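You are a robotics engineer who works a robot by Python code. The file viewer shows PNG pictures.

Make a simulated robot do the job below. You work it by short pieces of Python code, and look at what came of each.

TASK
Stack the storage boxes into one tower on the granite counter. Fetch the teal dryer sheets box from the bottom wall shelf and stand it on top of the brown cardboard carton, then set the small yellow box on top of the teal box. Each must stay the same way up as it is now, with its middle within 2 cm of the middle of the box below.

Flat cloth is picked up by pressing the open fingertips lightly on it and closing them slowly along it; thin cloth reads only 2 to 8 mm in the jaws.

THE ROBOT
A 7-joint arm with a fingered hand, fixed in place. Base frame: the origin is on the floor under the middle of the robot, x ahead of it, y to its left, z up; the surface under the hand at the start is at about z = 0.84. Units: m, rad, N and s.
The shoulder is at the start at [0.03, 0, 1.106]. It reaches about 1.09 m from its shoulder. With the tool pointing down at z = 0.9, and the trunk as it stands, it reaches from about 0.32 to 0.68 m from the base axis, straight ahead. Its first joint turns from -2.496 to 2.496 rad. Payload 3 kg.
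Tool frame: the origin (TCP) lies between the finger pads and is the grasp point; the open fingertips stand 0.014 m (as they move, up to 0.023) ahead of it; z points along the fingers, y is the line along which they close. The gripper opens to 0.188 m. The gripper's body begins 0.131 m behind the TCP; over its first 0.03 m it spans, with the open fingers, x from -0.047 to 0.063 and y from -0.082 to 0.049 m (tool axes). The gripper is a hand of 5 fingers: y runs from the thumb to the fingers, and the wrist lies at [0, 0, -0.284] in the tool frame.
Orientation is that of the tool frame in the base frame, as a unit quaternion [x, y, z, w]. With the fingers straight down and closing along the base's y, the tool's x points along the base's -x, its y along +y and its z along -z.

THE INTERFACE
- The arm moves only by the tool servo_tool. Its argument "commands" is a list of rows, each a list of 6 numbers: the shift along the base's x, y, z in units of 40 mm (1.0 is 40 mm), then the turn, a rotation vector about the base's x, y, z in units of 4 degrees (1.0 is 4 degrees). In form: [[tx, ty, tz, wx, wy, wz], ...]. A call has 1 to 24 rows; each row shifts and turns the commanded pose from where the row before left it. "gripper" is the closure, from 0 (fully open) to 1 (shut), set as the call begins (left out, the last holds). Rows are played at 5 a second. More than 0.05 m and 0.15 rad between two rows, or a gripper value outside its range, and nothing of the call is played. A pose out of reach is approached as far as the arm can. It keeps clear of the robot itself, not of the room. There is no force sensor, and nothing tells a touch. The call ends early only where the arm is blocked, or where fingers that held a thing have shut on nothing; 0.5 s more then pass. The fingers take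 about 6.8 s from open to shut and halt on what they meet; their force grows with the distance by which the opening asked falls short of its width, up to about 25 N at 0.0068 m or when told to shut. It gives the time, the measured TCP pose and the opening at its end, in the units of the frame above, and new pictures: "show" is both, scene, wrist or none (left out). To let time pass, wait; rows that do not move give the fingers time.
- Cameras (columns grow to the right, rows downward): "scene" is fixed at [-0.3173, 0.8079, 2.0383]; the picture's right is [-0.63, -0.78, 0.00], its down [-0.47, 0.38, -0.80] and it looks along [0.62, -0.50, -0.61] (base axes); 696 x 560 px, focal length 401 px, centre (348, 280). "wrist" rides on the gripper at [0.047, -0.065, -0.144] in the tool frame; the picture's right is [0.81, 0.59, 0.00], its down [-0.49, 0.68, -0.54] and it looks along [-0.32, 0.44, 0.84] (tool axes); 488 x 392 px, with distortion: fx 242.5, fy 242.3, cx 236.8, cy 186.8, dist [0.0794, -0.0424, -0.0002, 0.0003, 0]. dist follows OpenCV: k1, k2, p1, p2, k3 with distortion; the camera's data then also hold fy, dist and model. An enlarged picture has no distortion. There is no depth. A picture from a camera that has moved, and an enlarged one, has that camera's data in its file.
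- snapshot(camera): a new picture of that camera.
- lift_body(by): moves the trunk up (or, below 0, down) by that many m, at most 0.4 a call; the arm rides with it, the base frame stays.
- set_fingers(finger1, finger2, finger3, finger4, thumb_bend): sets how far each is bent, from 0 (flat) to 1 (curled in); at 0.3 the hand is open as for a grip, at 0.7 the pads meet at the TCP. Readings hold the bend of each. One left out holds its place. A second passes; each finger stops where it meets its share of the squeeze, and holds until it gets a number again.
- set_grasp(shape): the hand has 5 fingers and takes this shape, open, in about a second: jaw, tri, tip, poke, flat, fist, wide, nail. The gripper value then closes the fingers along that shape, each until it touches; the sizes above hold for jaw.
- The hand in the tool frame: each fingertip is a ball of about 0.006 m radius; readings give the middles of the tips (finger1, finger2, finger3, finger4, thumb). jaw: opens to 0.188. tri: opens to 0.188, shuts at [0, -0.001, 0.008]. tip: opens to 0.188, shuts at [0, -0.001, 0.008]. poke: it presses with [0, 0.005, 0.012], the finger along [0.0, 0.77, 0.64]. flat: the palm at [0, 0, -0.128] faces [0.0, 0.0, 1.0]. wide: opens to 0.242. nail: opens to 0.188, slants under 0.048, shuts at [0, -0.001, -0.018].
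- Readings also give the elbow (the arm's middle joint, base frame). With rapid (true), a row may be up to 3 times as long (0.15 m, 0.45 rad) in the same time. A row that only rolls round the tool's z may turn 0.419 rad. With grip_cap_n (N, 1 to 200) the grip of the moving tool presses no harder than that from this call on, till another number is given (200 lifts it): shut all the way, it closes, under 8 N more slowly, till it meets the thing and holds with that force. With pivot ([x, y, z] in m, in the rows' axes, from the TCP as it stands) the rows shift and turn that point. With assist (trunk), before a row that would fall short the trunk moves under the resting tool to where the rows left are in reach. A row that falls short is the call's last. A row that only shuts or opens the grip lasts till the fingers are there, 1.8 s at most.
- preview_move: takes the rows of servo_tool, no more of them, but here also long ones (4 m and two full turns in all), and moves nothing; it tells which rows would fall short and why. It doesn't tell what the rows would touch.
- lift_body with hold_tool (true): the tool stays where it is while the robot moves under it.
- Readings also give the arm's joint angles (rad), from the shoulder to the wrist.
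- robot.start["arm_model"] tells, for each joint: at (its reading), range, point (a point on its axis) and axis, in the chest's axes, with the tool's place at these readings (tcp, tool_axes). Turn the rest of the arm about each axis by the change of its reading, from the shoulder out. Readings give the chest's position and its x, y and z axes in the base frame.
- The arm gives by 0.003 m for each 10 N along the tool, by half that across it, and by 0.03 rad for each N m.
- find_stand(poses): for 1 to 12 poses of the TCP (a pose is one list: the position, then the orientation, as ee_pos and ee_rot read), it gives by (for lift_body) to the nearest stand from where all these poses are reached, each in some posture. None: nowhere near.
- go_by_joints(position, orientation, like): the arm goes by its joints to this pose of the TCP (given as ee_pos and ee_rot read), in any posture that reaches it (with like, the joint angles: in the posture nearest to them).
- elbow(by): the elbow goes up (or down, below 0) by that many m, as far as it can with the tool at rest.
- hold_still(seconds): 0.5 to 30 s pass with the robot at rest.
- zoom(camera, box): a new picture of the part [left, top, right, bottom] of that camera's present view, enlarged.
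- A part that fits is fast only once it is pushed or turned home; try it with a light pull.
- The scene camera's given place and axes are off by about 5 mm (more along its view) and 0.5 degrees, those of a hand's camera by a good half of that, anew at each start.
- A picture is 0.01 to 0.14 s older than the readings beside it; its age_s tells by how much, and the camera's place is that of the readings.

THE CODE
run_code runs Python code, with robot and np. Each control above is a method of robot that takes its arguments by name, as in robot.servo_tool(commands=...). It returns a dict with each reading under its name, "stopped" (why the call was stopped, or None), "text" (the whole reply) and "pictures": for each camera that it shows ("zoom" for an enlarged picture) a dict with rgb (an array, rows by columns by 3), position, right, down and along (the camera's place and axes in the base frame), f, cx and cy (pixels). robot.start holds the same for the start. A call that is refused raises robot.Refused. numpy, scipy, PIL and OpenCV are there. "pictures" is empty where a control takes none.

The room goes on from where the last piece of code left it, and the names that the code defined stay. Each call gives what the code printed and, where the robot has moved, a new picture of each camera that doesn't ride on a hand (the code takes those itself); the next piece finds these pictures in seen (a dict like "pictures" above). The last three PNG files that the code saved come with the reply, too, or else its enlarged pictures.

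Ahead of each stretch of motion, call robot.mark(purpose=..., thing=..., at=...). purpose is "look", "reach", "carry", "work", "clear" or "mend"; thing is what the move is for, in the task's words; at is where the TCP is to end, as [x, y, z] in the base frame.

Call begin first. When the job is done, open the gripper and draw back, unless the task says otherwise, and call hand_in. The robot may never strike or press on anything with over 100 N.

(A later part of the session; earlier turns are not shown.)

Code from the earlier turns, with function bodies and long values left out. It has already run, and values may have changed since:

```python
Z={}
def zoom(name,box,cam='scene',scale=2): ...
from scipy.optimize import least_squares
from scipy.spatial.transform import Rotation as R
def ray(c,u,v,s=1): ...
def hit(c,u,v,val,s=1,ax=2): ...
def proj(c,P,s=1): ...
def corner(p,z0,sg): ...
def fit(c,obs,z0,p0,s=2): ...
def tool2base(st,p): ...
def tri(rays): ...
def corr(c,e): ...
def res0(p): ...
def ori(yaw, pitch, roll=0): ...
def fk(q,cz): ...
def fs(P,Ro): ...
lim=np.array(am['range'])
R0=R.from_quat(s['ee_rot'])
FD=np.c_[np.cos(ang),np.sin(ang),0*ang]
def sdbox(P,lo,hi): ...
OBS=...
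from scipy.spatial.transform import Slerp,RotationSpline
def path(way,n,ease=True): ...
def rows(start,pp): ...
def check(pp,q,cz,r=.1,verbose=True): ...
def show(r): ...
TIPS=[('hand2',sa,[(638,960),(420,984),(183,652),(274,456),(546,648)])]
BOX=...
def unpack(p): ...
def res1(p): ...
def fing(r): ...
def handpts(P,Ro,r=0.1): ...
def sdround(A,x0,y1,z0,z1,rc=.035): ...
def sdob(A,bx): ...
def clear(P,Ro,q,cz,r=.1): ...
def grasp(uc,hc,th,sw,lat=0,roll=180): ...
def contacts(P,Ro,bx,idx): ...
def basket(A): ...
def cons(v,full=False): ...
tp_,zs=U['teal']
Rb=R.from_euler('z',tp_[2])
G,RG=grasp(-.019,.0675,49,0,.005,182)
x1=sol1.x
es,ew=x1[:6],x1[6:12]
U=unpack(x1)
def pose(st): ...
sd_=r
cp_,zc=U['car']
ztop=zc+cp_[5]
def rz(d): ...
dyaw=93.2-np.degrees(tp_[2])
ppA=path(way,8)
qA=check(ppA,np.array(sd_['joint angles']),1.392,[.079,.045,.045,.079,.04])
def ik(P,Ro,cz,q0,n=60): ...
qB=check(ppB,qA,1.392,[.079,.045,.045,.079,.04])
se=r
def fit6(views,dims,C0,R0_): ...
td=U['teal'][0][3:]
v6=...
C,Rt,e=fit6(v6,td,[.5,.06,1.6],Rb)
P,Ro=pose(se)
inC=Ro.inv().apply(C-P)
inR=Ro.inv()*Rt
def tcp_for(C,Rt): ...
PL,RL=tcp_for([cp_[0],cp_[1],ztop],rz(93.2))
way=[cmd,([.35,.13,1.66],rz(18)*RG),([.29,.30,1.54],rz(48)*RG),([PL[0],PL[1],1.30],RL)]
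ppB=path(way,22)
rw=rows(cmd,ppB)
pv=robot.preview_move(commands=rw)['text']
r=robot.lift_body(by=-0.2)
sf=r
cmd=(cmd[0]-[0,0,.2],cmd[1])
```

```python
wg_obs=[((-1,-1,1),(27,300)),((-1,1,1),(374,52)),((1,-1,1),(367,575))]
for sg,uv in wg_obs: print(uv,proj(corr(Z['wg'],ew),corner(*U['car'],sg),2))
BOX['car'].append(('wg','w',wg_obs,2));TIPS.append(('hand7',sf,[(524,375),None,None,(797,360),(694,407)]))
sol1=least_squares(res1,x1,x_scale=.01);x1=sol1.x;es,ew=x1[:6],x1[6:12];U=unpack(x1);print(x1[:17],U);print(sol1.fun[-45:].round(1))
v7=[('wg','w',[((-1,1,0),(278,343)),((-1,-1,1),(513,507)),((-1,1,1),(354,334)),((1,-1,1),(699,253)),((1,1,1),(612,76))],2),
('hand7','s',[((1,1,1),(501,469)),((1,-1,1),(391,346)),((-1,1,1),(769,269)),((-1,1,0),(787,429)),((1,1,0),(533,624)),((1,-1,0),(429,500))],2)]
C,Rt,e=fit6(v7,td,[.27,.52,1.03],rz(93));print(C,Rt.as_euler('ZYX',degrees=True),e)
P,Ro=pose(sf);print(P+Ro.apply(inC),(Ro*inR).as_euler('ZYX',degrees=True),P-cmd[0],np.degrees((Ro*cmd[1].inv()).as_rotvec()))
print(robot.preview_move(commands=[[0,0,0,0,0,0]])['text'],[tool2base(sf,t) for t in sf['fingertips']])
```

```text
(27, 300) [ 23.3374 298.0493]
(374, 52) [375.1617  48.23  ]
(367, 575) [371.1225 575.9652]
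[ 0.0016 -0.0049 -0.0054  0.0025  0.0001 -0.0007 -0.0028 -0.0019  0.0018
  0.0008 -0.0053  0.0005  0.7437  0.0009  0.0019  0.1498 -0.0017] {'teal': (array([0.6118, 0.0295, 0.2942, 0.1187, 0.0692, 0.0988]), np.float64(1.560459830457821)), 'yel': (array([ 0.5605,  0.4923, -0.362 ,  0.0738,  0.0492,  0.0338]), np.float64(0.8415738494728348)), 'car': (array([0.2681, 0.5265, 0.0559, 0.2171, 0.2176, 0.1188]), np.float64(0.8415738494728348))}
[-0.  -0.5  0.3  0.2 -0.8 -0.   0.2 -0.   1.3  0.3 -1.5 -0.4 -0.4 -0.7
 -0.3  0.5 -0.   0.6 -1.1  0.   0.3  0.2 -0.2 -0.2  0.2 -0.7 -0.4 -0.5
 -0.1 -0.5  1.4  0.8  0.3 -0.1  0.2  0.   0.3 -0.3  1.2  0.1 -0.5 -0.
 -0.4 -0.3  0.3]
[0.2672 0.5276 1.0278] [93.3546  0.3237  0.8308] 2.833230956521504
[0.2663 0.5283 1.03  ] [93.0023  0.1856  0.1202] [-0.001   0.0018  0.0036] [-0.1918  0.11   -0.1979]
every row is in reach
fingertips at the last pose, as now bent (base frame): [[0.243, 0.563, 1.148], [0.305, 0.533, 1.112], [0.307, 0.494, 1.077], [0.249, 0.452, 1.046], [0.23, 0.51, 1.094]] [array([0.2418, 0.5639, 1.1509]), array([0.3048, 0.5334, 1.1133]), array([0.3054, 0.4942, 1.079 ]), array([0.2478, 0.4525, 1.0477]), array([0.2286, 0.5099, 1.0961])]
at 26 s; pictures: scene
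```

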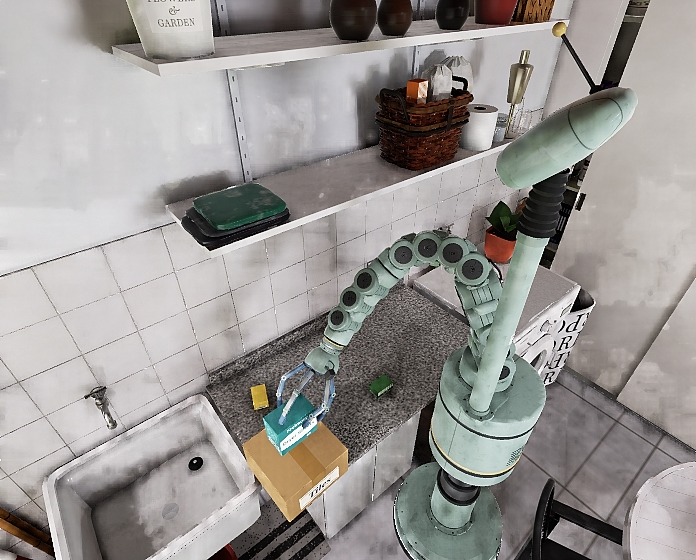

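```python
cp_,zc=U['car'];ztop=zc+cp_[5]
d=np.array([0.001,-0.001,-0.0685]);fr=np.cumsum([.12,.22,.24,.19,.12,.06,.03,.02])
pp=[(cmd[0]+d*f,cmd[1]) for f in fr];rw=rows(cmd,pp);pv=robot.preview_move(commands=rw)['text'];assert pv.startswith('every row'),pv
robot.mark(purpose='carry',thing='teal dryer sheets box',at=[float(x) for x in pp[-1][0]])
r=robot.servo_tool(commands=rw);show(r);cmd=pp[-1];sg_=r;print(cmd[0])
zoom('wh',[0,0,488,392],cam='wrist');zoom('hand8',[240,385,360,490])
for sg in [(1,1,1),(1,-1,1),(-1,1,1),(-1,1,0),(1,1,0),(1,-1,0)]:
    print(sg,proj(corr(Z['hand8'],es),corner([cp_[0],cp_[1],np.radians(93.2),*td],ztop,sg),2))
```

```text
{'stopped': None, 't': 27.6, 'ee_pos': [0.2736, 0.5045, 1.034], 'ee_rot': [0.634, 0.682, 0.232, -0.283], 'gripper_width': 0.0626, 'bend': [0.39, 0.54, 0.54, 0.39, 0.59], 'fingertips': [[0.0759, -0.0253, 0.0071], [0.0257, 0.0363, 0.0084], [-0.0263, 0.0349, 0.0072], [-0.0761, -0.0249, 0.0074], [-0.0013, -0.0413, 0.0129]], 'joint angles': [-0.976, 0.19, 0.387, 0.503, 0.494, 0.059, -0.141], 'chest position': [0.0006, 0.0005, 1.1917], 'trunk travel left (down, up)': [-0.215, 0.275]}
[0.2724 0.5028 1.0315]
(1, 1, 1) [497.699 690.801]
(1, -1, 1) [341.1536 501.6203]
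(-1, 1, 1) [875.9457 401.4799]
(-1, 1, 0) [892.6501 611.6358]
(1, 1, 0) [535.7304 897.455 ]
(1, -1, 0) [385.9679 710.7763]
at 28 s; pictures: scene, wh.png, hand8.png
```

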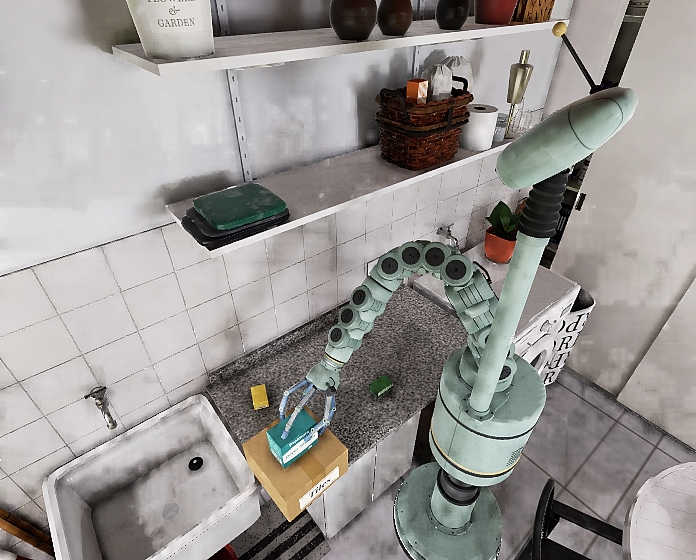

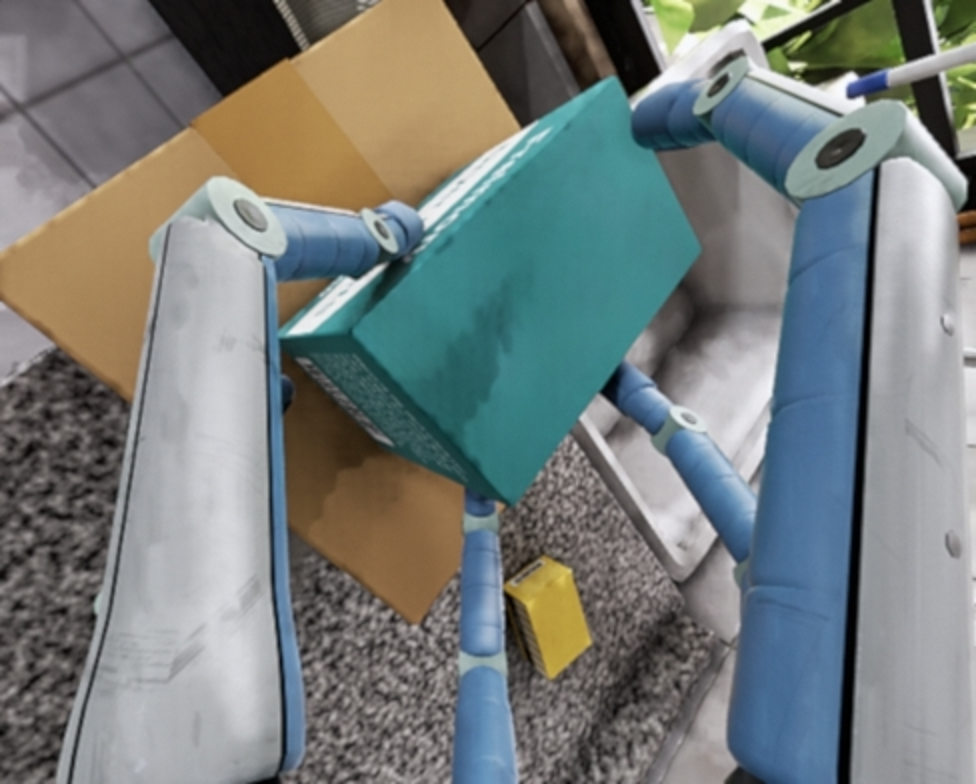

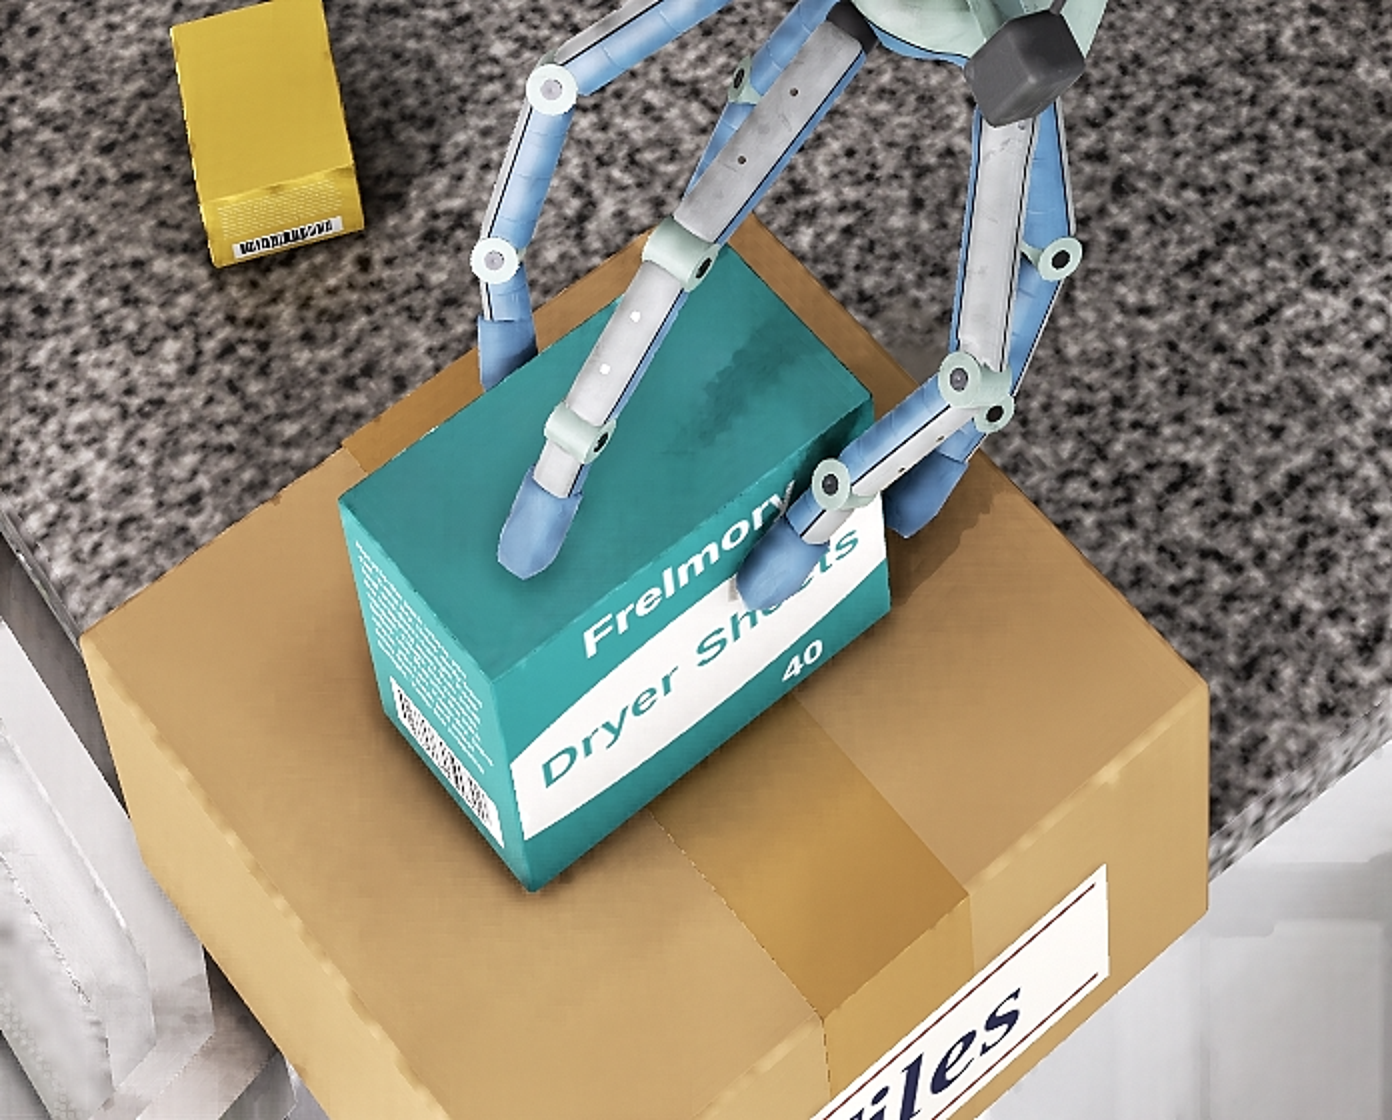

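```python
robot.mark(purpose='clear',thing='teal dryer sheets box',at=[0.28,0.46,1.12])
r=robot.set_fingers(finger2=0.42,finger3=0.42,thumb_bend=0.42);show(r);sh_=r
zoom('wi',[230,265,320,350],cam='wrist');zoom('wj',[0,0,488,392],cam='wrist');zoom('hand9',[240,385,360,490])
yp,zc=U['yel'];Y=np.array([yp[0],yp[1],zc])
def ygrasp(tilt,head,hc,thumb):
    # thumb: heading of the thumb side
    Rd=rz(thumb+90)*R0
    Ro=R.from_rotvec(np.radians(tilt)*rz(head).apply([0,-1,0]))*Rd
    return Y+[0,0,hc]-Ro.apply([0,0,.0075]),Ro
for cz in (1.19,1.1,1.02):
  for tilt in (11,12,13,14,15,16):
    P,Ro=ygrasp(tilt,43,.019,249.3);print(cz,tilt,ik(P,Ro,cz,[-.75,.45,0,.1,0,.4,-1]))
```

```text
{'stopped': None, 't': 28.7, 'ee_pos': [0.2728, 0.5066, 1.0338], 'ee_rot': [0.634, 0.682, 0.231, -0.283], 'gripper_width': 0.0741, 'bend': [0.39, 0.42, 0.42, 0.39, 0.41], 'fingertips': [[0.0759, -0.0253, 0.0071], [0.0424, 0.0577, 0.0084], [-0.0419, 0.0581, 0.007], [-0.0761, -0.0249, 0.0074], [-0.0006, -0.0727, 0.007]], 'joint angles': [-0.979, 0.192, 0.391, 0.503, 0.492, 0.059, -0.143], 'chest position': [0.0007, 0.0006, 1.1917], 'trunk travel left (down, up)': [-0.215, 0.275]}
1.19 11 (array([-0.7869,  0.5944,  0.0297, -0.0694,  0.027 ,  0.4771, -0.4713]), np.float64(0.008231896490024006))
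1.19 12 (array([-0.7478,  0.6099,  0.    , -0.093 ,  0.0006,  0.4896, -0.4617]), np.float64(0.002384533542462583))
1.19 13 (array([-0.7736,  0.5798,  0.0179, -0.0411,  0.0088,  0.4467, -0.4716]), np.float64(9.72440400144391e-06))
1.19 14 (array([-0.7917,  0.5528,  0.0303,  0.0063,  0.0104,  0.4047, -0.4799]), np.float64(8.160166140656184e-06))
1.19 15 (array([-0.8001,  0.5354,  0.0361,  0.0377,  0.0092,  0.3744, -0.4842]), np.float64(1.4200542191133273e-06))
1.19 16 (array([-0.8051,  0.5217,  0.0398,  0.063 ,  0.0074,  0.3484, -0.4868]), np.float64(4.475244084536823e-06))
1.1 11 (array([-0.8202,  0.5579,  0.0509, -0.095 ,  0.0167,  0.5476, -0.4865]), np.float64(0.006299149860468519))
1.1 12 (array([-0.7478,  0.5586,  0.    , -0.0945,  0.0006,  0.5432, -0.4617]), np.float64(0.0018747071964619962))
1.1 13 (array([-0.7778,  0.5224,  0.0206, -0.0323,  0.003 ,  0.4923, -0.4729]), np.float64(8.536752437062505e-06))
1.1 14 (array([-0.7932,  0.4969,  0.031 ,  0.0122, -0.0002,  0.4526, -0.4788]), np.float64(4.392901884278145e-06))
1.1 15 (array([-0.8002,  0.4794,  0.036 ,  0.0433, -0.0038,  0.4228, -0.4812]), np.float64(5.912207802322933e-06))
1.1 16 (array([-0.804 ,  0.4653,  0.0388,  0.0687, -0.0071,  0.3971, -0.4822]), np.float64(1.8442385482638513e-06))
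1.02 11 (array([-0.6565,  0.5138, -0.0623, -0.0958, -0.0024,  0.5889, -0.4288]), np.float64(0.013796749487382175))
1.02 12 (array([-0.803 ,  0.5135,  0.0377, -0.0948,  0.0036,  0.5851, -0.4811]), np.float64(0.009442990728860423))
1.02 13 (array([-0.8002,  0.5138,  0.0358, -0.0947,  0.0032,  0.5805, -0.4803]), np.float64(0.005151690114663438))
1.02 14 (array([-0.7478,  0.514 ,  0.    , -0.0943,  0.0007,  0.5767, -0.4616]), np.float64(0.0009573005105163895))
1.02 15 (array([-0.7793,  0.4698,  0.021 , -0.0185, -0.0032,  0.5148, -0.473 ]), np.float64(3.333831194604461e-06))
1.02 16 (array([-0.7903,  0.4467,  0.0284,  0.0216, -0.0083,  0.4785, -0.4764]), np.float64(4.4425343615135746e-06))
at 29 s; pictures: scene, wi.png, wj.png, hand9.png
```

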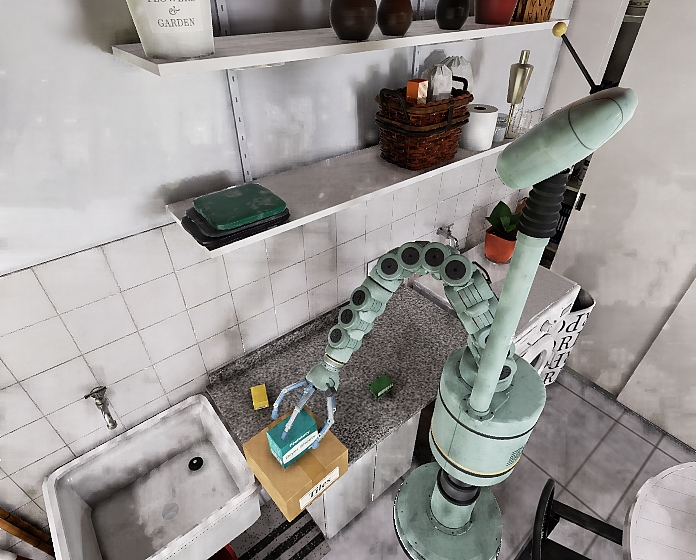

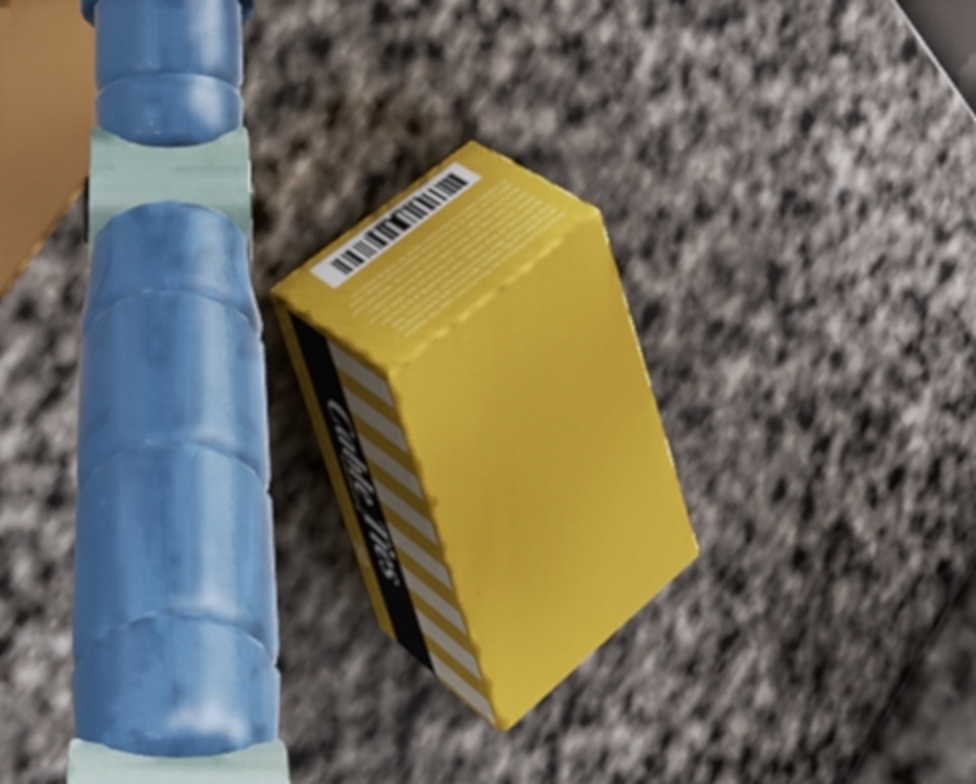

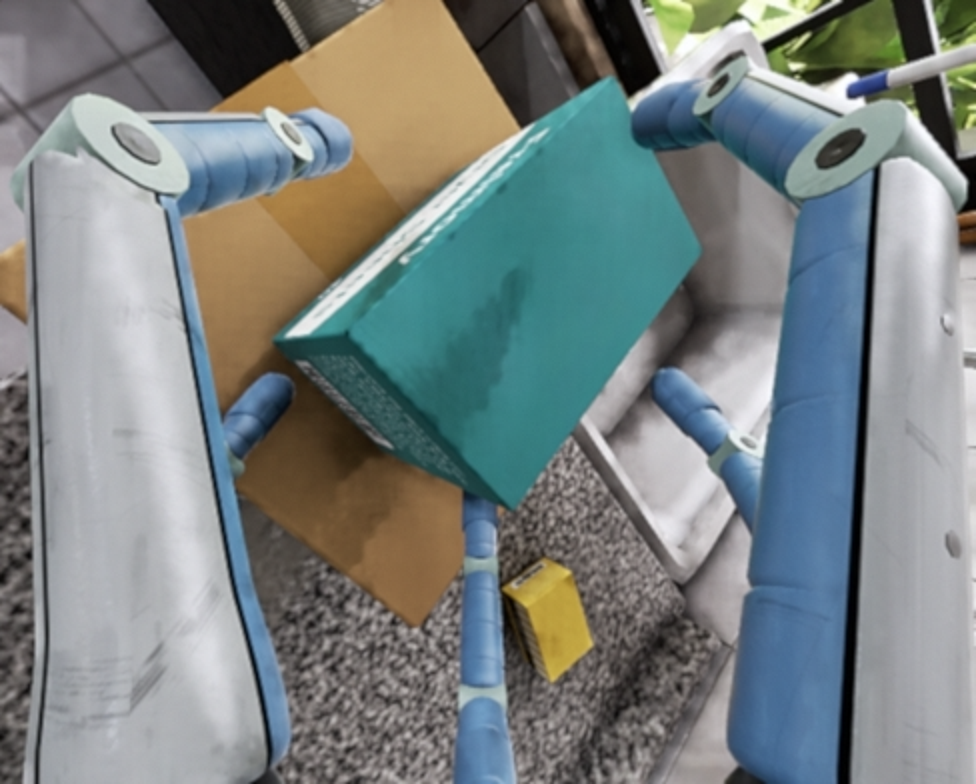

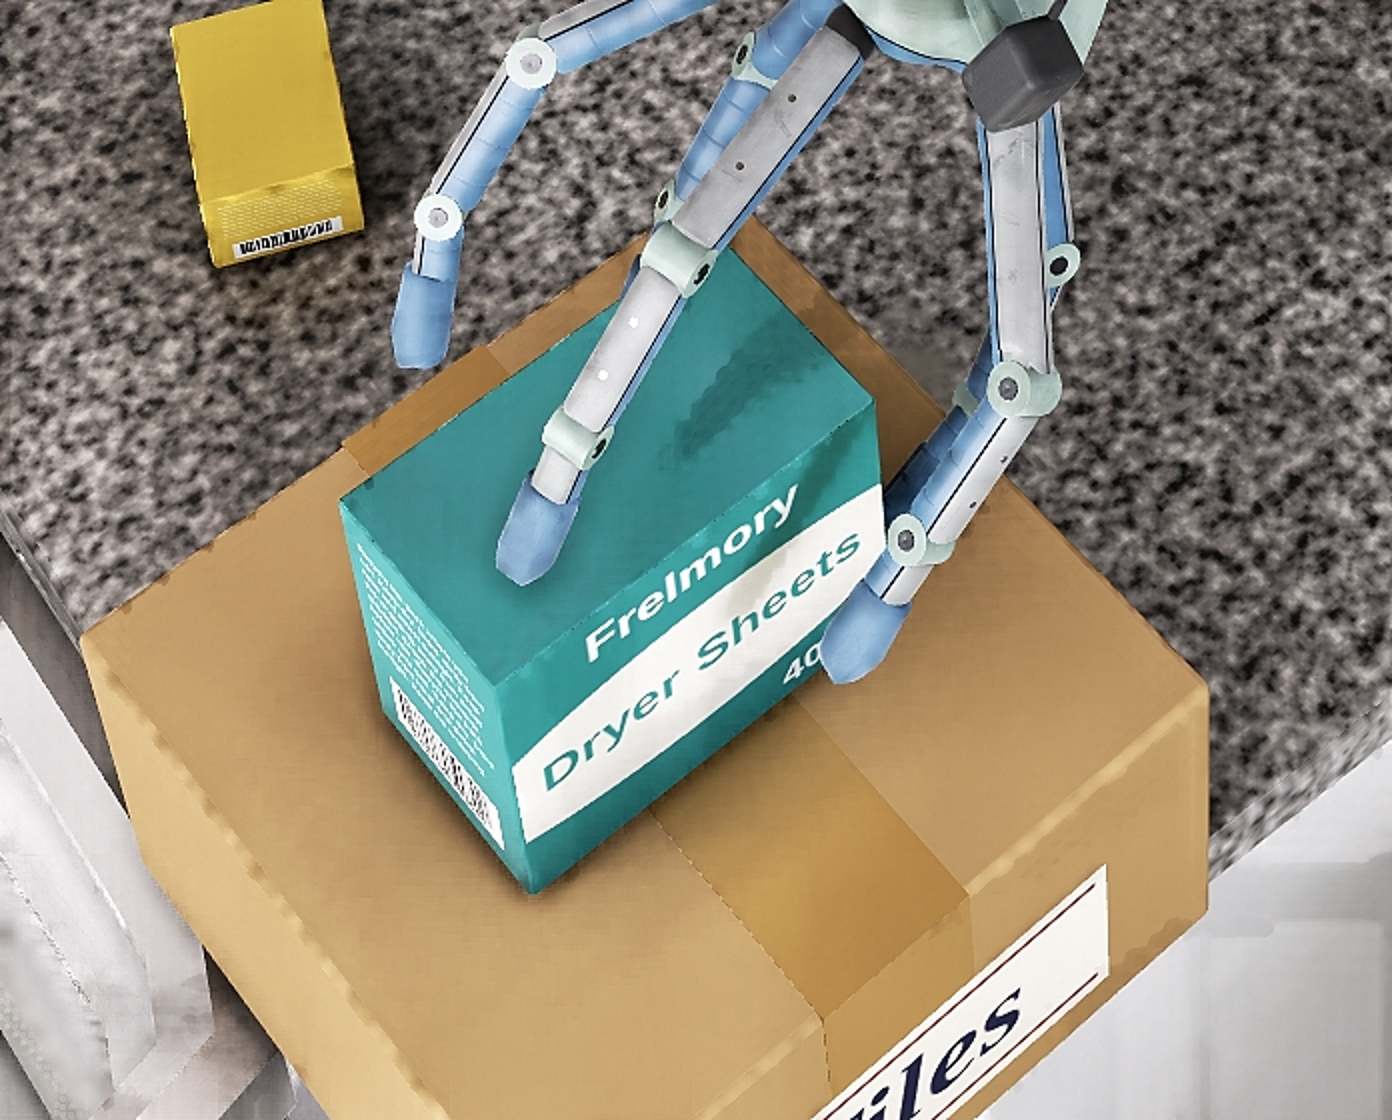

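```python
wi_obs=[((-1,1,0),(471,138)),((-1,-1,0),(270,291)),((-1,-1,1),(393,371)),((-1,1,1),(601,210)),((1,1,1),(701,555)),((1,-1,1),(504,733)),((1,-1,0),(383,633))]
for sg,uv in wi_obs: print(uv,proj(corr(Z['wi'],ew),corner(*U['yel'],sg),2))
BOX['yel'].append(('wi','w',wi_obs,6))
sol1=least_squares(res1,x1,x_scale=.01);x1=sol1.x;es,ew=x1[:6],x1[6:12];U=unpack(x1);print(U)
cp_,zc=U['car'];ztop=zc+cp_[5]
t9=[((1,1,1),(496,686)),((1,-1,1),(340,497)),((-1,1,1),(875,401)),((1,1,0),(535,896)),((1,-1,0),(384,712))]
tn,e=fit(corr(Z['hand9'],es),t9,ztop,[.268,.526,1.63,*td]);print(tn,e)
BX={'car':U['car'],'teal':(tn,ztop),'yel':U['yel']}
yp,zc=U['yel'];Y=np.array([yp[0],yp[1],zc]);OBS['counter']=([.175,-.4,0],[.75,.62,zc])
for head,tilt in ((43,14),(30,14.5),(20,15.5)):
    GY,RY=ygrasp(tilt,head,.0195,270+np.degrees(yp[2]));print(head,ik(GY,RY,1.191,[-.75,.45,0,.1,0,.4,-1]),contacts(GY,RY,U['yel'],range(5)),(GY+RY.apply(.058*FD+[0,0,.0075]))[:,2]-zc)
GY,RY=ygrasp(14.5,35,.0195,270+np.degrees(yp[2]))
PY=GY+[-.012,-.012,.07]
sl=Slerp([0,1],R.concatenate([cmd[1],RY]))
way=[cmd,(cmd[0]+[.002,-.03,.045],cmd[1]),([.33,.445,1.135],sl(.2)),([.46,.455,1.07],sl(.7)),(PY,RY)]
ppC=path(way,22);check(ppC,np.array(sh_['joint angles']),1.191,.076);rw=rows(cmd,ppC);print(np.abs(rw).max(0))
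print(robot.preview_move(commands=rw)['text'])
print(robot.preview_move(commands=rows(cmd,ppC+[(GY,RY)]))['text'])
```

```text
(471, 138) [479.5441 153.2685]
(270, 291) [274.751  305.1796]
(393, 371) [393.3763 391.6793]
(601, 210) [605.98   223.8199]
(701, 555) [707.2208 569.458 ]
(504, 733) [509.1756 751.0611]
(383, 633) [387.0976 643.2865]
{'teal': (array([0.6119, 0.0298, 0.2958, 0.1188, 0.0693, 0.099 ]), np.float64(1.5606100932778835)), 'yel': (array([ 0.56  ,  0.4933, -0.361 ,  0.0739,  0.0491,  0.0339]), np.float64(0.8408746183129947)), 'car': (array([0.2675, 0.5268, 0.0571, 0.2175, 0.2181, 0.1186]), np.float64(0.8408746183129947))}
[0.2674 0.5272 1.624  0.1183 0.0692 0.1006] 1.735591877528691
43 (array([-0.7924,  0.5548,  0.0296,  0.0039,  0.0101,  0.4057, -0.478 ]), np.float64(9.525821325807283e-06)) [(0.045, array([-0.043, -0.013,  0.012])), (0.038, array([-0.023,  0.03 ,  0.024])), (0.039, array([0.022, 0.031, 0.029])), (0.045, array([ 0.043, -0.014,  0.021])), (0.031, array([ 0.   , -0.03 ,  0.013]))] [0.0097 0.026  0.0333 0.0215 0.0069]
30 (array([-0.8181,  0.5538,  0.0251,  0.0065, -0.0602,  0.403 , -0.4268]), np.float64(2.66201623756828e-06)) [(0.045, array([-0.043, -0.013,  0.01 ])), (0.038, array([-0.023,  0.031,  0.022])), (0.038, array([0.022, 0.03 , 0.029])), (0.045, array([ 0.043, -0.014,  0.024])), (0.031, array([ 0.   , -0.03 ,  0.013]))] [0.0073 0.0232 0.034  0.0248 0.0083]
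20 (array([-0.839 ,  0.5549,  0.0205,  0.0062, -0.1203,  0.4033, -0.3824]), np.float64(5.009340132652938e-06)) [(0.046, array([-0.043, -0.013,  0.008])), (0.037, array([-0.022,  0.03 ,  0.02 ])), (0.038, array([0.022, 0.03 , 0.03 ])), (0.045, array([ 0.043, -0.015,  0.026])), (0.031, array([ 0.001, -0.031,  0.014]))] [0.0052 0.0208 0.0346 0.0276 0.0094]
[0.272 0.495 1.043] [-0.94  0.18  0.38  0.51  0.49  0.06 -0.13] err 0.0000 teal 0.014
[0.273 0.481 1.064] [-0.88  0.16  0.34  0.52  0.49  0.08 -0.1 ] err 0.0000 teal 0.024
[0.278 0.466 1.088] [-0.83  0.14  0.3   0.52  0.49  0.1  -0.05] err 0.0000 teal 0.035
[0.289 0.456 1.107] [-0.8   0.12  0.25  0.51  0.47  0.15 -0.01] err 0.0000 teal 0.043
[0.304 0.45  1.122] [-0.78  0.12  0.21  0.48  0.43  0.19  0.03] err 0.0000 teal 0.053
[0.322 0.446 1.132] [-0.78  0.13  0.18  0.45  0.39  0.23  0.04] err 0.0000 teal 0.063
[0.34  0.444 1.137] [-0.78  0.15  0.15  0.41  0.35  0.27  0.03] err 0.0000 teal 0.069
[0.358 0.443 1.138] [-0.78  0.16  0.13  0.38  0.31  0.3   0.01] err 0.0000 brk 0.056
[0.376 0.443 1.134] [-0.78  0.18  0.12  0.35  0.27  0.32 -0.02] err 0.0000 brk 0.040
[0.393 0.444 1.127] [-0.78  0.2   0.11  0.32  0.24  0.34 -0.06] err 0.0000 brk 0.028
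[0.41  0.446 1.117] [-0.79  0.22  0.1   0.3   0.21  0.35 -0.1 ] err 0.0000 brk 0.022
[0.426 0.448 1.105] [-0.79  0.24  0.08  0.28  0.18  0.36 -0.15] err 0.0000 brk 0.020
[0.442 0.451 1.09 ] [-0.79  0.27  0.07  0.26  0.15  0.37 -0.19] err 0.0000 brk 0.024
[0.456 0.454 1.074] [-0.79  0.29  0.06  0.24  0.13  0.37 -0.23] err 0.0000 brk 0.028
[0.471 0.457 1.057] [-0.79  0.31  0.05  0.22  0.11  0.37 -0.26] err 0.0000 brk 0.033
[0.484 0.461 1.039] [-0.79  0.33  0.04  0.2   0.08  0.37 -0.3 ] err 0.0000 brk 0.041
[0.497 0.464 1.02 ] [-0.79  0.35  0.04  0.19  0.06  0.37 -0.33] err 0.0000 brk 0.053
[0.509 0.468 1.001] [-0.78  0.38  0.03  0.17  0.04  0.37 -0.35] err 0.0000 car 0.055
[0.521 0.472 0.982] [-0.78  0.4   0.02  0.15  0.02  0.37 -0.38] err 0.0000 car 0.057
[0.533 0.476 0.962] [-0.78  0.42  0.01  0.13 -0.01  0.37 -0.4 ] err 0.0000 car 0.059
[0.542 0.479 0.946] [-0.78  0.45  0.01  0.11 -0.03  0.37 -0.42] err 0.0000 yel 0.061
[0.546 0.48  0.938] [-0.78  0.46  0.    0.1  -0.05  0.37 -0.43] err 0.0000 yel 0.051
[0.4563 0.3665 0.597  0.5881 0.7616 0.9722]
every row is in reach
fingertips at the last pose, as now bent (base frame): [[0.47, 0.487, 0.917], [0.529, 0.552, 0.938], [0.606, 0.521, 0.95], [0.609, 0.432, 0.938], [0.524, 0.416, 0.917]]
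every row is in reach
fingertips at the last pose, as now bent (base frame): [[0.482, 0.499, 0.847], [0.541, 0.564, 0.868], [0.618, 0.533, 0.88], [0.621, 0.444, 0.868], [0.536, 0.428, 0.847]]
at 29 s; pictures: scene
```

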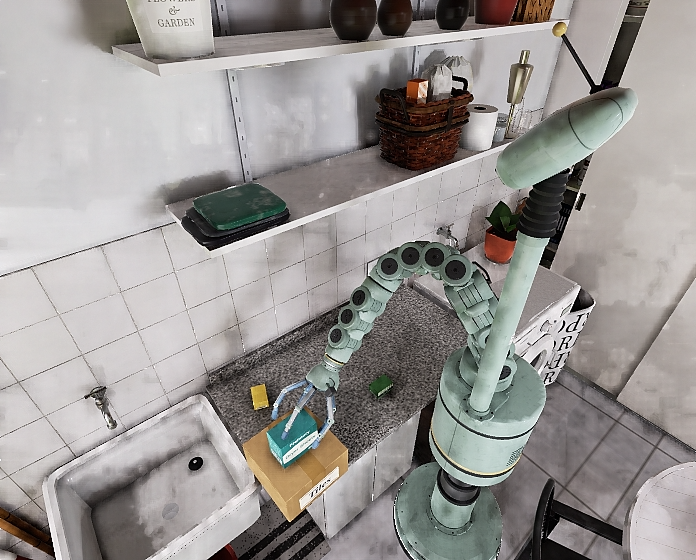

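```python
GY,RY=ygrasp(14,41,.019,270+np.degrees(yp[2]))
PY=GY+[-.008,-.008,.065]
sl=Slerp([0,1],R.concatenate([cmd[1],RY]))
way=[cmd,(cmd[0]+[.002,-.028,.04],cmd[1]),([.33,.445,1.118],sl(.22)),([.455,.455,1.055],sl(.7)),(PY,RY)]
ppC=path(way,20);check(ppC,np.array(sh_['joint angles']),1.191,.074);rw=rows(cmd,ppC)
pv=robot.preview_move(commands=rows(cmd,ppC+[(GY,RY)]))['text'];assert pv.startswith('every row'),pv
robot.mark(purpose='reach',thing='small yellow box',at=[float(x) for x in GY])
r=robot.servo_tool(commands=rw,gripper=0.28);show(r);cmd=ppC[-1];si=r;print(cmd[0],cmd[1].as_quat())
zoom('wk',[0,0,488,392],cam='wrist');zoom('hand10',[205,335,325,435])
```

```text
[0.272 0.494 1.043] [-0.94  0.18  0.38  0.51  0.49  0.06 -0.13] err 0.0000 teal 0.013
[0.273 0.479 1.066] [-0.88  0.15  0.34  0.52  0.49  0.08 -0.1 ] err 0.0000 teal 0.023
[0.281 0.464 1.088] [-0.82  0.14  0.29  0.52  0.48  0.11 -0.05] err 0.0000 teal 0.031
[0.295 0.454 1.104] [-0.8   0.13  0.24  0.5   0.45  0.16 -0.01] err 0.0000 teal 0.037
[0.314 0.448 1.114] [-0.79  0.14  0.2   0.46  0.4   0.2   0.  ] err 0.0000 teal 0.046
[0.333 0.445 1.118] [-0.78  0.15  0.17  0.43  0.35  0.24 -0.  ] err 0.0000 teal 0.054
[0.353 0.443 1.118] [-0.79  0.17  0.15  0.4   0.31  0.27 -0.03] err 0.0000 teal 0.058
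[0.372 0.443 1.114] [-0.79  0.19  0.13  0.36  0.27  0.3  -0.06] err 0.0000 brk 0.050
[0.39  0.444 1.107] [-0.79  0.21  0.12  0.34  0.23  0.32 -0.1 ] err 0.0000 brk 0.040
[0.408 0.446 1.096] [-0.8   0.23  0.11  0.31  0.2   0.33 -0.14] err 0.0000 brk 0.035
[0.425 0.449 1.083] [-0.8   0.25  0.09  0.29  0.18  0.34 -0.19] err 0.0000 brk 0.036
[0.442 0.452 1.068] [-0.8   0.28  0.08  0.26  0.15  0.35 -0.23] err 0.0000 brk 0.034
[0.458 0.456 1.051] [-0.8   0.3   0.07  0.24  0.13  0.35 -0.27] err 0.0000 brk 0.037
[0.474 0.46  1.034] [-0.8   0.32  0.06  0.22  0.11  0.36 -0.31] err 0.0000 brk 0.044
[0.489 0.464 1.015] [-0.8   0.35  0.05  0.2   0.09  0.36 -0.34] err 0.0000 car 0.054
[0.504 0.469 0.996] [-0.79  0.38  0.04  0.17  0.07  0.36 -0.37] err 0.0000 car 0.052
[0.519 0.474 0.976] [-0.79  0.4   0.03  0.15  0.05  0.37 -0.4 ] err 0.0000 car 0.056
[0.533 0.478 0.956] [-0.78  0.43  0.02  0.12  0.02  0.38 -0.43] err 0.0000 car 0.061
[0.545 0.482 0.94 ] [-0.77  0.46  0.02  0.09  0.    0.39 -0.45] err 0.0000 yel 0.056
[0.551 0.484 0.932] [-0.77  0.48  0.01  0.07 -0.01  0.39 -0.46] err 0.0000 yel 0.045
{'stopped': None, 't': 33.2, 'ee_pos': [0.5507, 0.4861, 0.9341], 'ee_rot': [0.18, 0.976, 0.094, 0.075], 'gripper_width': 0.1357, 'bend': [0.41, 0.41, 0.41, 0.41, 0.41], 'fingertips': [[0.0699, -0.0234, 0.0076], [0.0429, 0.0586, 0.008], [-0.0428, 0.059, 0.0066], [-0.069, -0.0233, 0.0082], [0.0005, -0.0744, 0.0071]], 'joint angles': [-0.597, 0.487, -0.108, 0.051, 0.002, 0.412, -0.394], 'chest position': [0.0006, 0.0005, 1.1917], 'trunk travel left (down, up)': [-0.215, 0.275]}
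[0.5506 0.4841 0.9322] [0.1782 0.9764 0.0952 0.0761]
at 33 s; pictures: scene, wk.png, hand10.png
```

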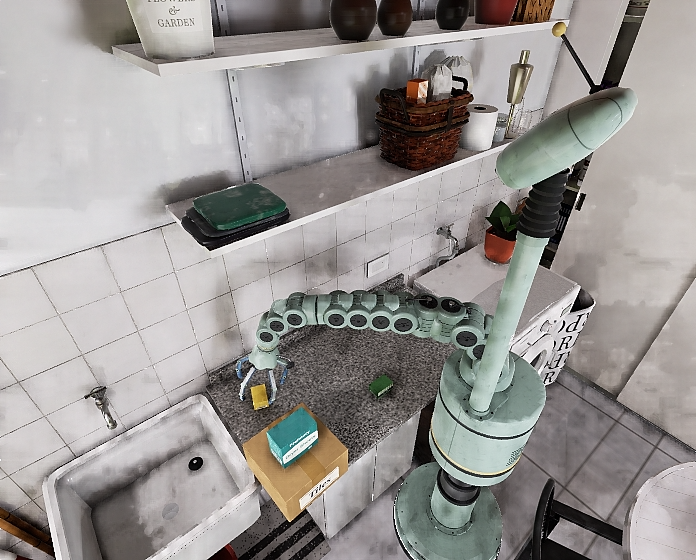

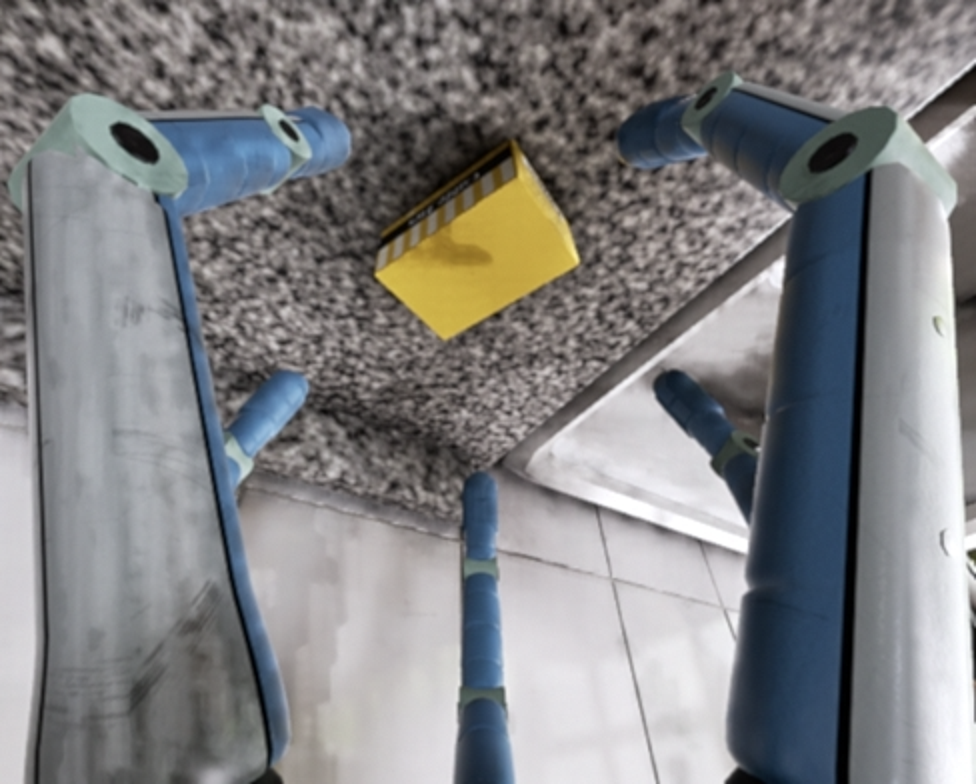

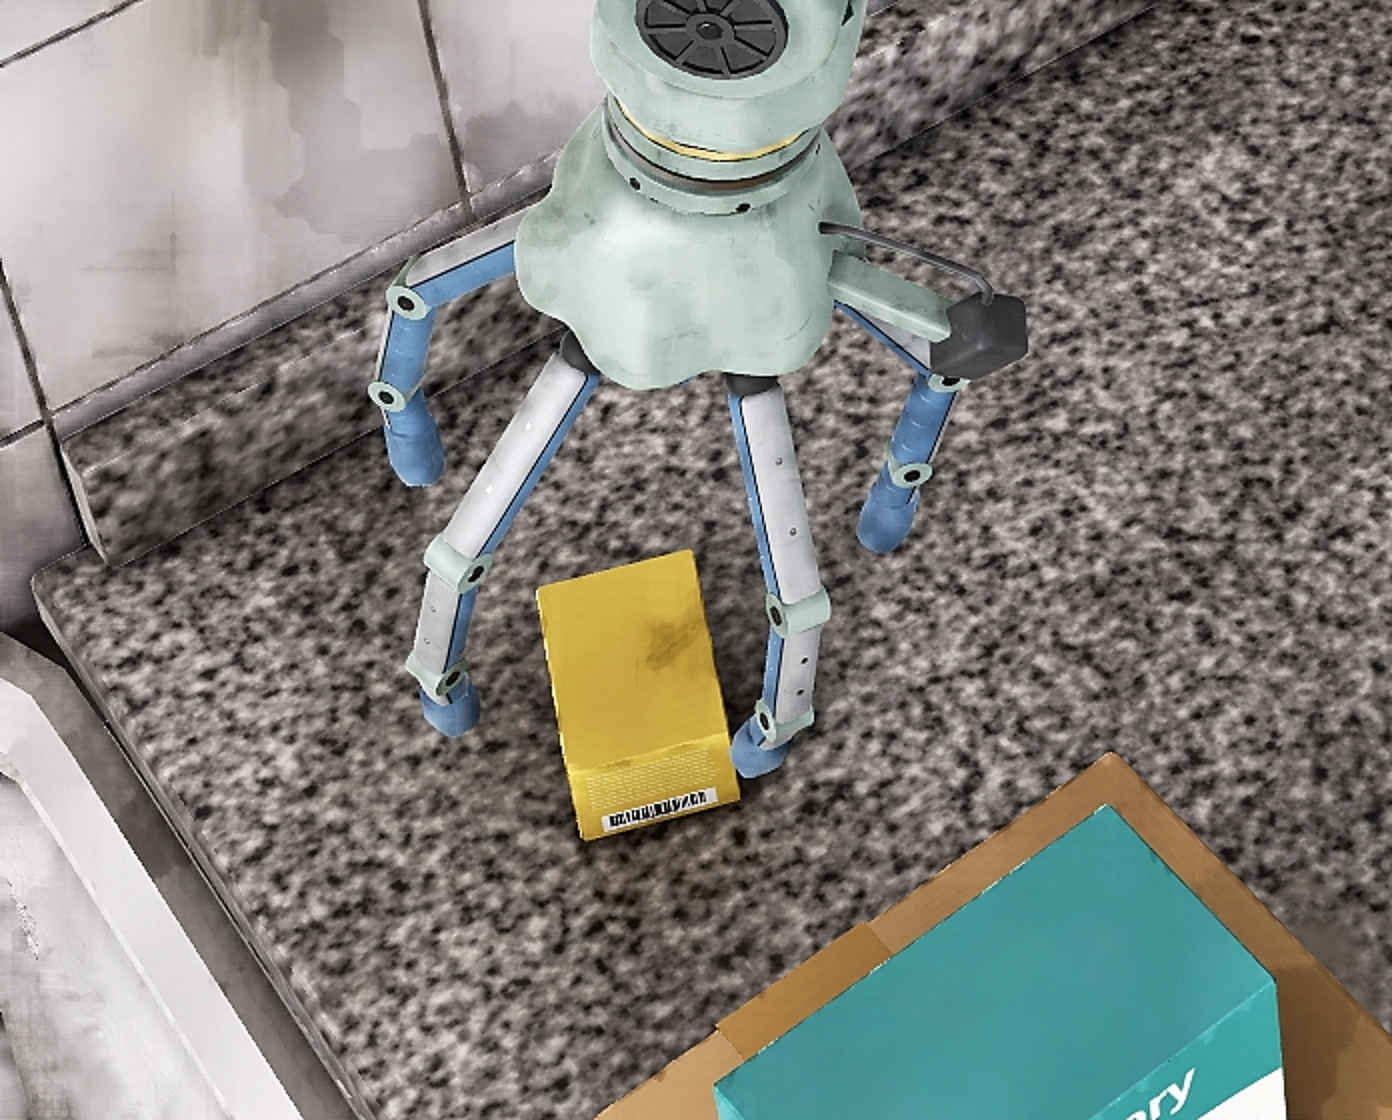

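```python
wk_obs=[((1,-1,1),(374,274)),((1,1,1),(445,340)),((-1,1,1),(580,262)),((-1,-1,0),(514,139)),((-1,-1,1),(520,178))]
for sg,uv in wk_obs: print(uv,proj(corr(Z['wk'],ew),corner(*U['yel'],sg),2))
BOX['yel'].append(('wk','w',wk_obs,2));TIPS.append(('hand10',si,[(752,760),(453,716),(421,468),None,(879,533)]))
sol1=least_squares(res1,x1,x_scale=.01);x1=sol1.x;es,ew=x1[:6],x1[6:12];U=unpack(x1);print(U)
yp,zc=U['yel'];assert np.linalg.norm(Y-[yp[0],yp[1],zc])<.004;Y=np.array([yp[0],yp[1],zc])
GY,RY=ygrasp(14,41,.019,270+np.degrees(yp[2]))
off=np.array([0,.002,.002])
fr=np.cumsum([.1,.18,.2,.18,.14,.1,.06,.04]);d=GY-off-cmd[0]
pp=[(cmd[0]+d*np.array([min(1,f*1.5),min(1,f*1.5),f]),RY) for f in fr];rw=rows(cmd,pp);pv=robot.preview_move(commands=rw)['text'];assert pv.startswith('every row'),pv
robot.mark(purpose='reach',thing='small yellow box',at=[float(x) for x in GY])
r=robot.servo_tool(commands=rw,gripper=0.48);show(r);cmd=pp[-1];sj=r;print(GY)
print([tool2base(r,t)[2]-zc for t in r['fingertips']],contacts(*pose(r),U['yel'],range(5)))
zoom('wl',[0,0,488,392],cam='wrist');zoom('hand11',[215,350,305,425])
for sg,uv in wk_obs: print(sg,proj(corr(Z['wl'],ew),corner(*U['yel'],sg),2))
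```

```text
(374, 274) [377.8113 274.5579]
(445, 340) [447.6142 340.0825]
(580, 262) [582.1281 263.6816]
(514, 139) [514.2921 138.3438]
(520, 178) [522.4862 174.9527]
{'teal': (array([0.6117, 0.0297, 0.2958, 0.1188, 0.0694, 0.099 ]), np.float64(1.5610284676507917)), 'yel': (array([ 0.5603,  0.4928, -0.3617,  0.074 ,  0.049 ,  0.0338]), np.float64(0.8414440753185417)), 'car': (array([0.2677, 0.5264, 0.057 , 0.2174, 0.218 , 0.1186]), np.float64(0.8414440753185417))}
{'stopped': None, 't': 35.2, 'ee_pos': [0.5604, 0.4928, 0.8677], 'ee_rot': [0.179, 0.976, 0.096, 0.074], 'gripper_width': 0.0975, 'bend': [0.49, 0.49, 0.49, 0.49, 0.49], 'fingertips': [[0.0523, -0.0167, 0.0077], [0.0321, 0.0446, 0.0075], [-0.0325, 0.044, 0.008], [-0.0518, -0.017, 0.0082], [0.0003, -0.0548, 0.0079]], 'joint angles': [-0.611, 0.571, -0.098, -0.021, -0.047, 0.426, -0.398], 'chest position': [0.0008, 0.0007, 1.1917], 'trunk travel left (down, up)': [-0.215, 0.275]}
[0.5589 0.4916 0.8677]
[np.float64(0.009446840304153659), np.float64(0.024986268248863408), np.float64(0.03148863648531475), np.float64(0.020364584765576454), np.float64(0.006826224058327779)] [(0.046, array([-0.043, -0.012,  0.011])), (0.036, array([-0.02 ,  0.03 ,  0.023])), (0.036, array([0.022, 0.03 , 0.028])), (0.044, array([ 0.043, -0.012,  0.021])), (0.032, array([ 0.001, -0.03 ,  0.012]))]
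(1, -1, 1) [346.4466 374.345 ]
(1, 1, 1) [441.1004 442.7242]
(-1, 1, 1) [620.4341 360.0475]
(-1, -1, 0) [530.1654 194.3502]
(-1, -1, 1) [544.31   256.5121]
at 35 s; pictures: scene, wl.png, hand11.png
```

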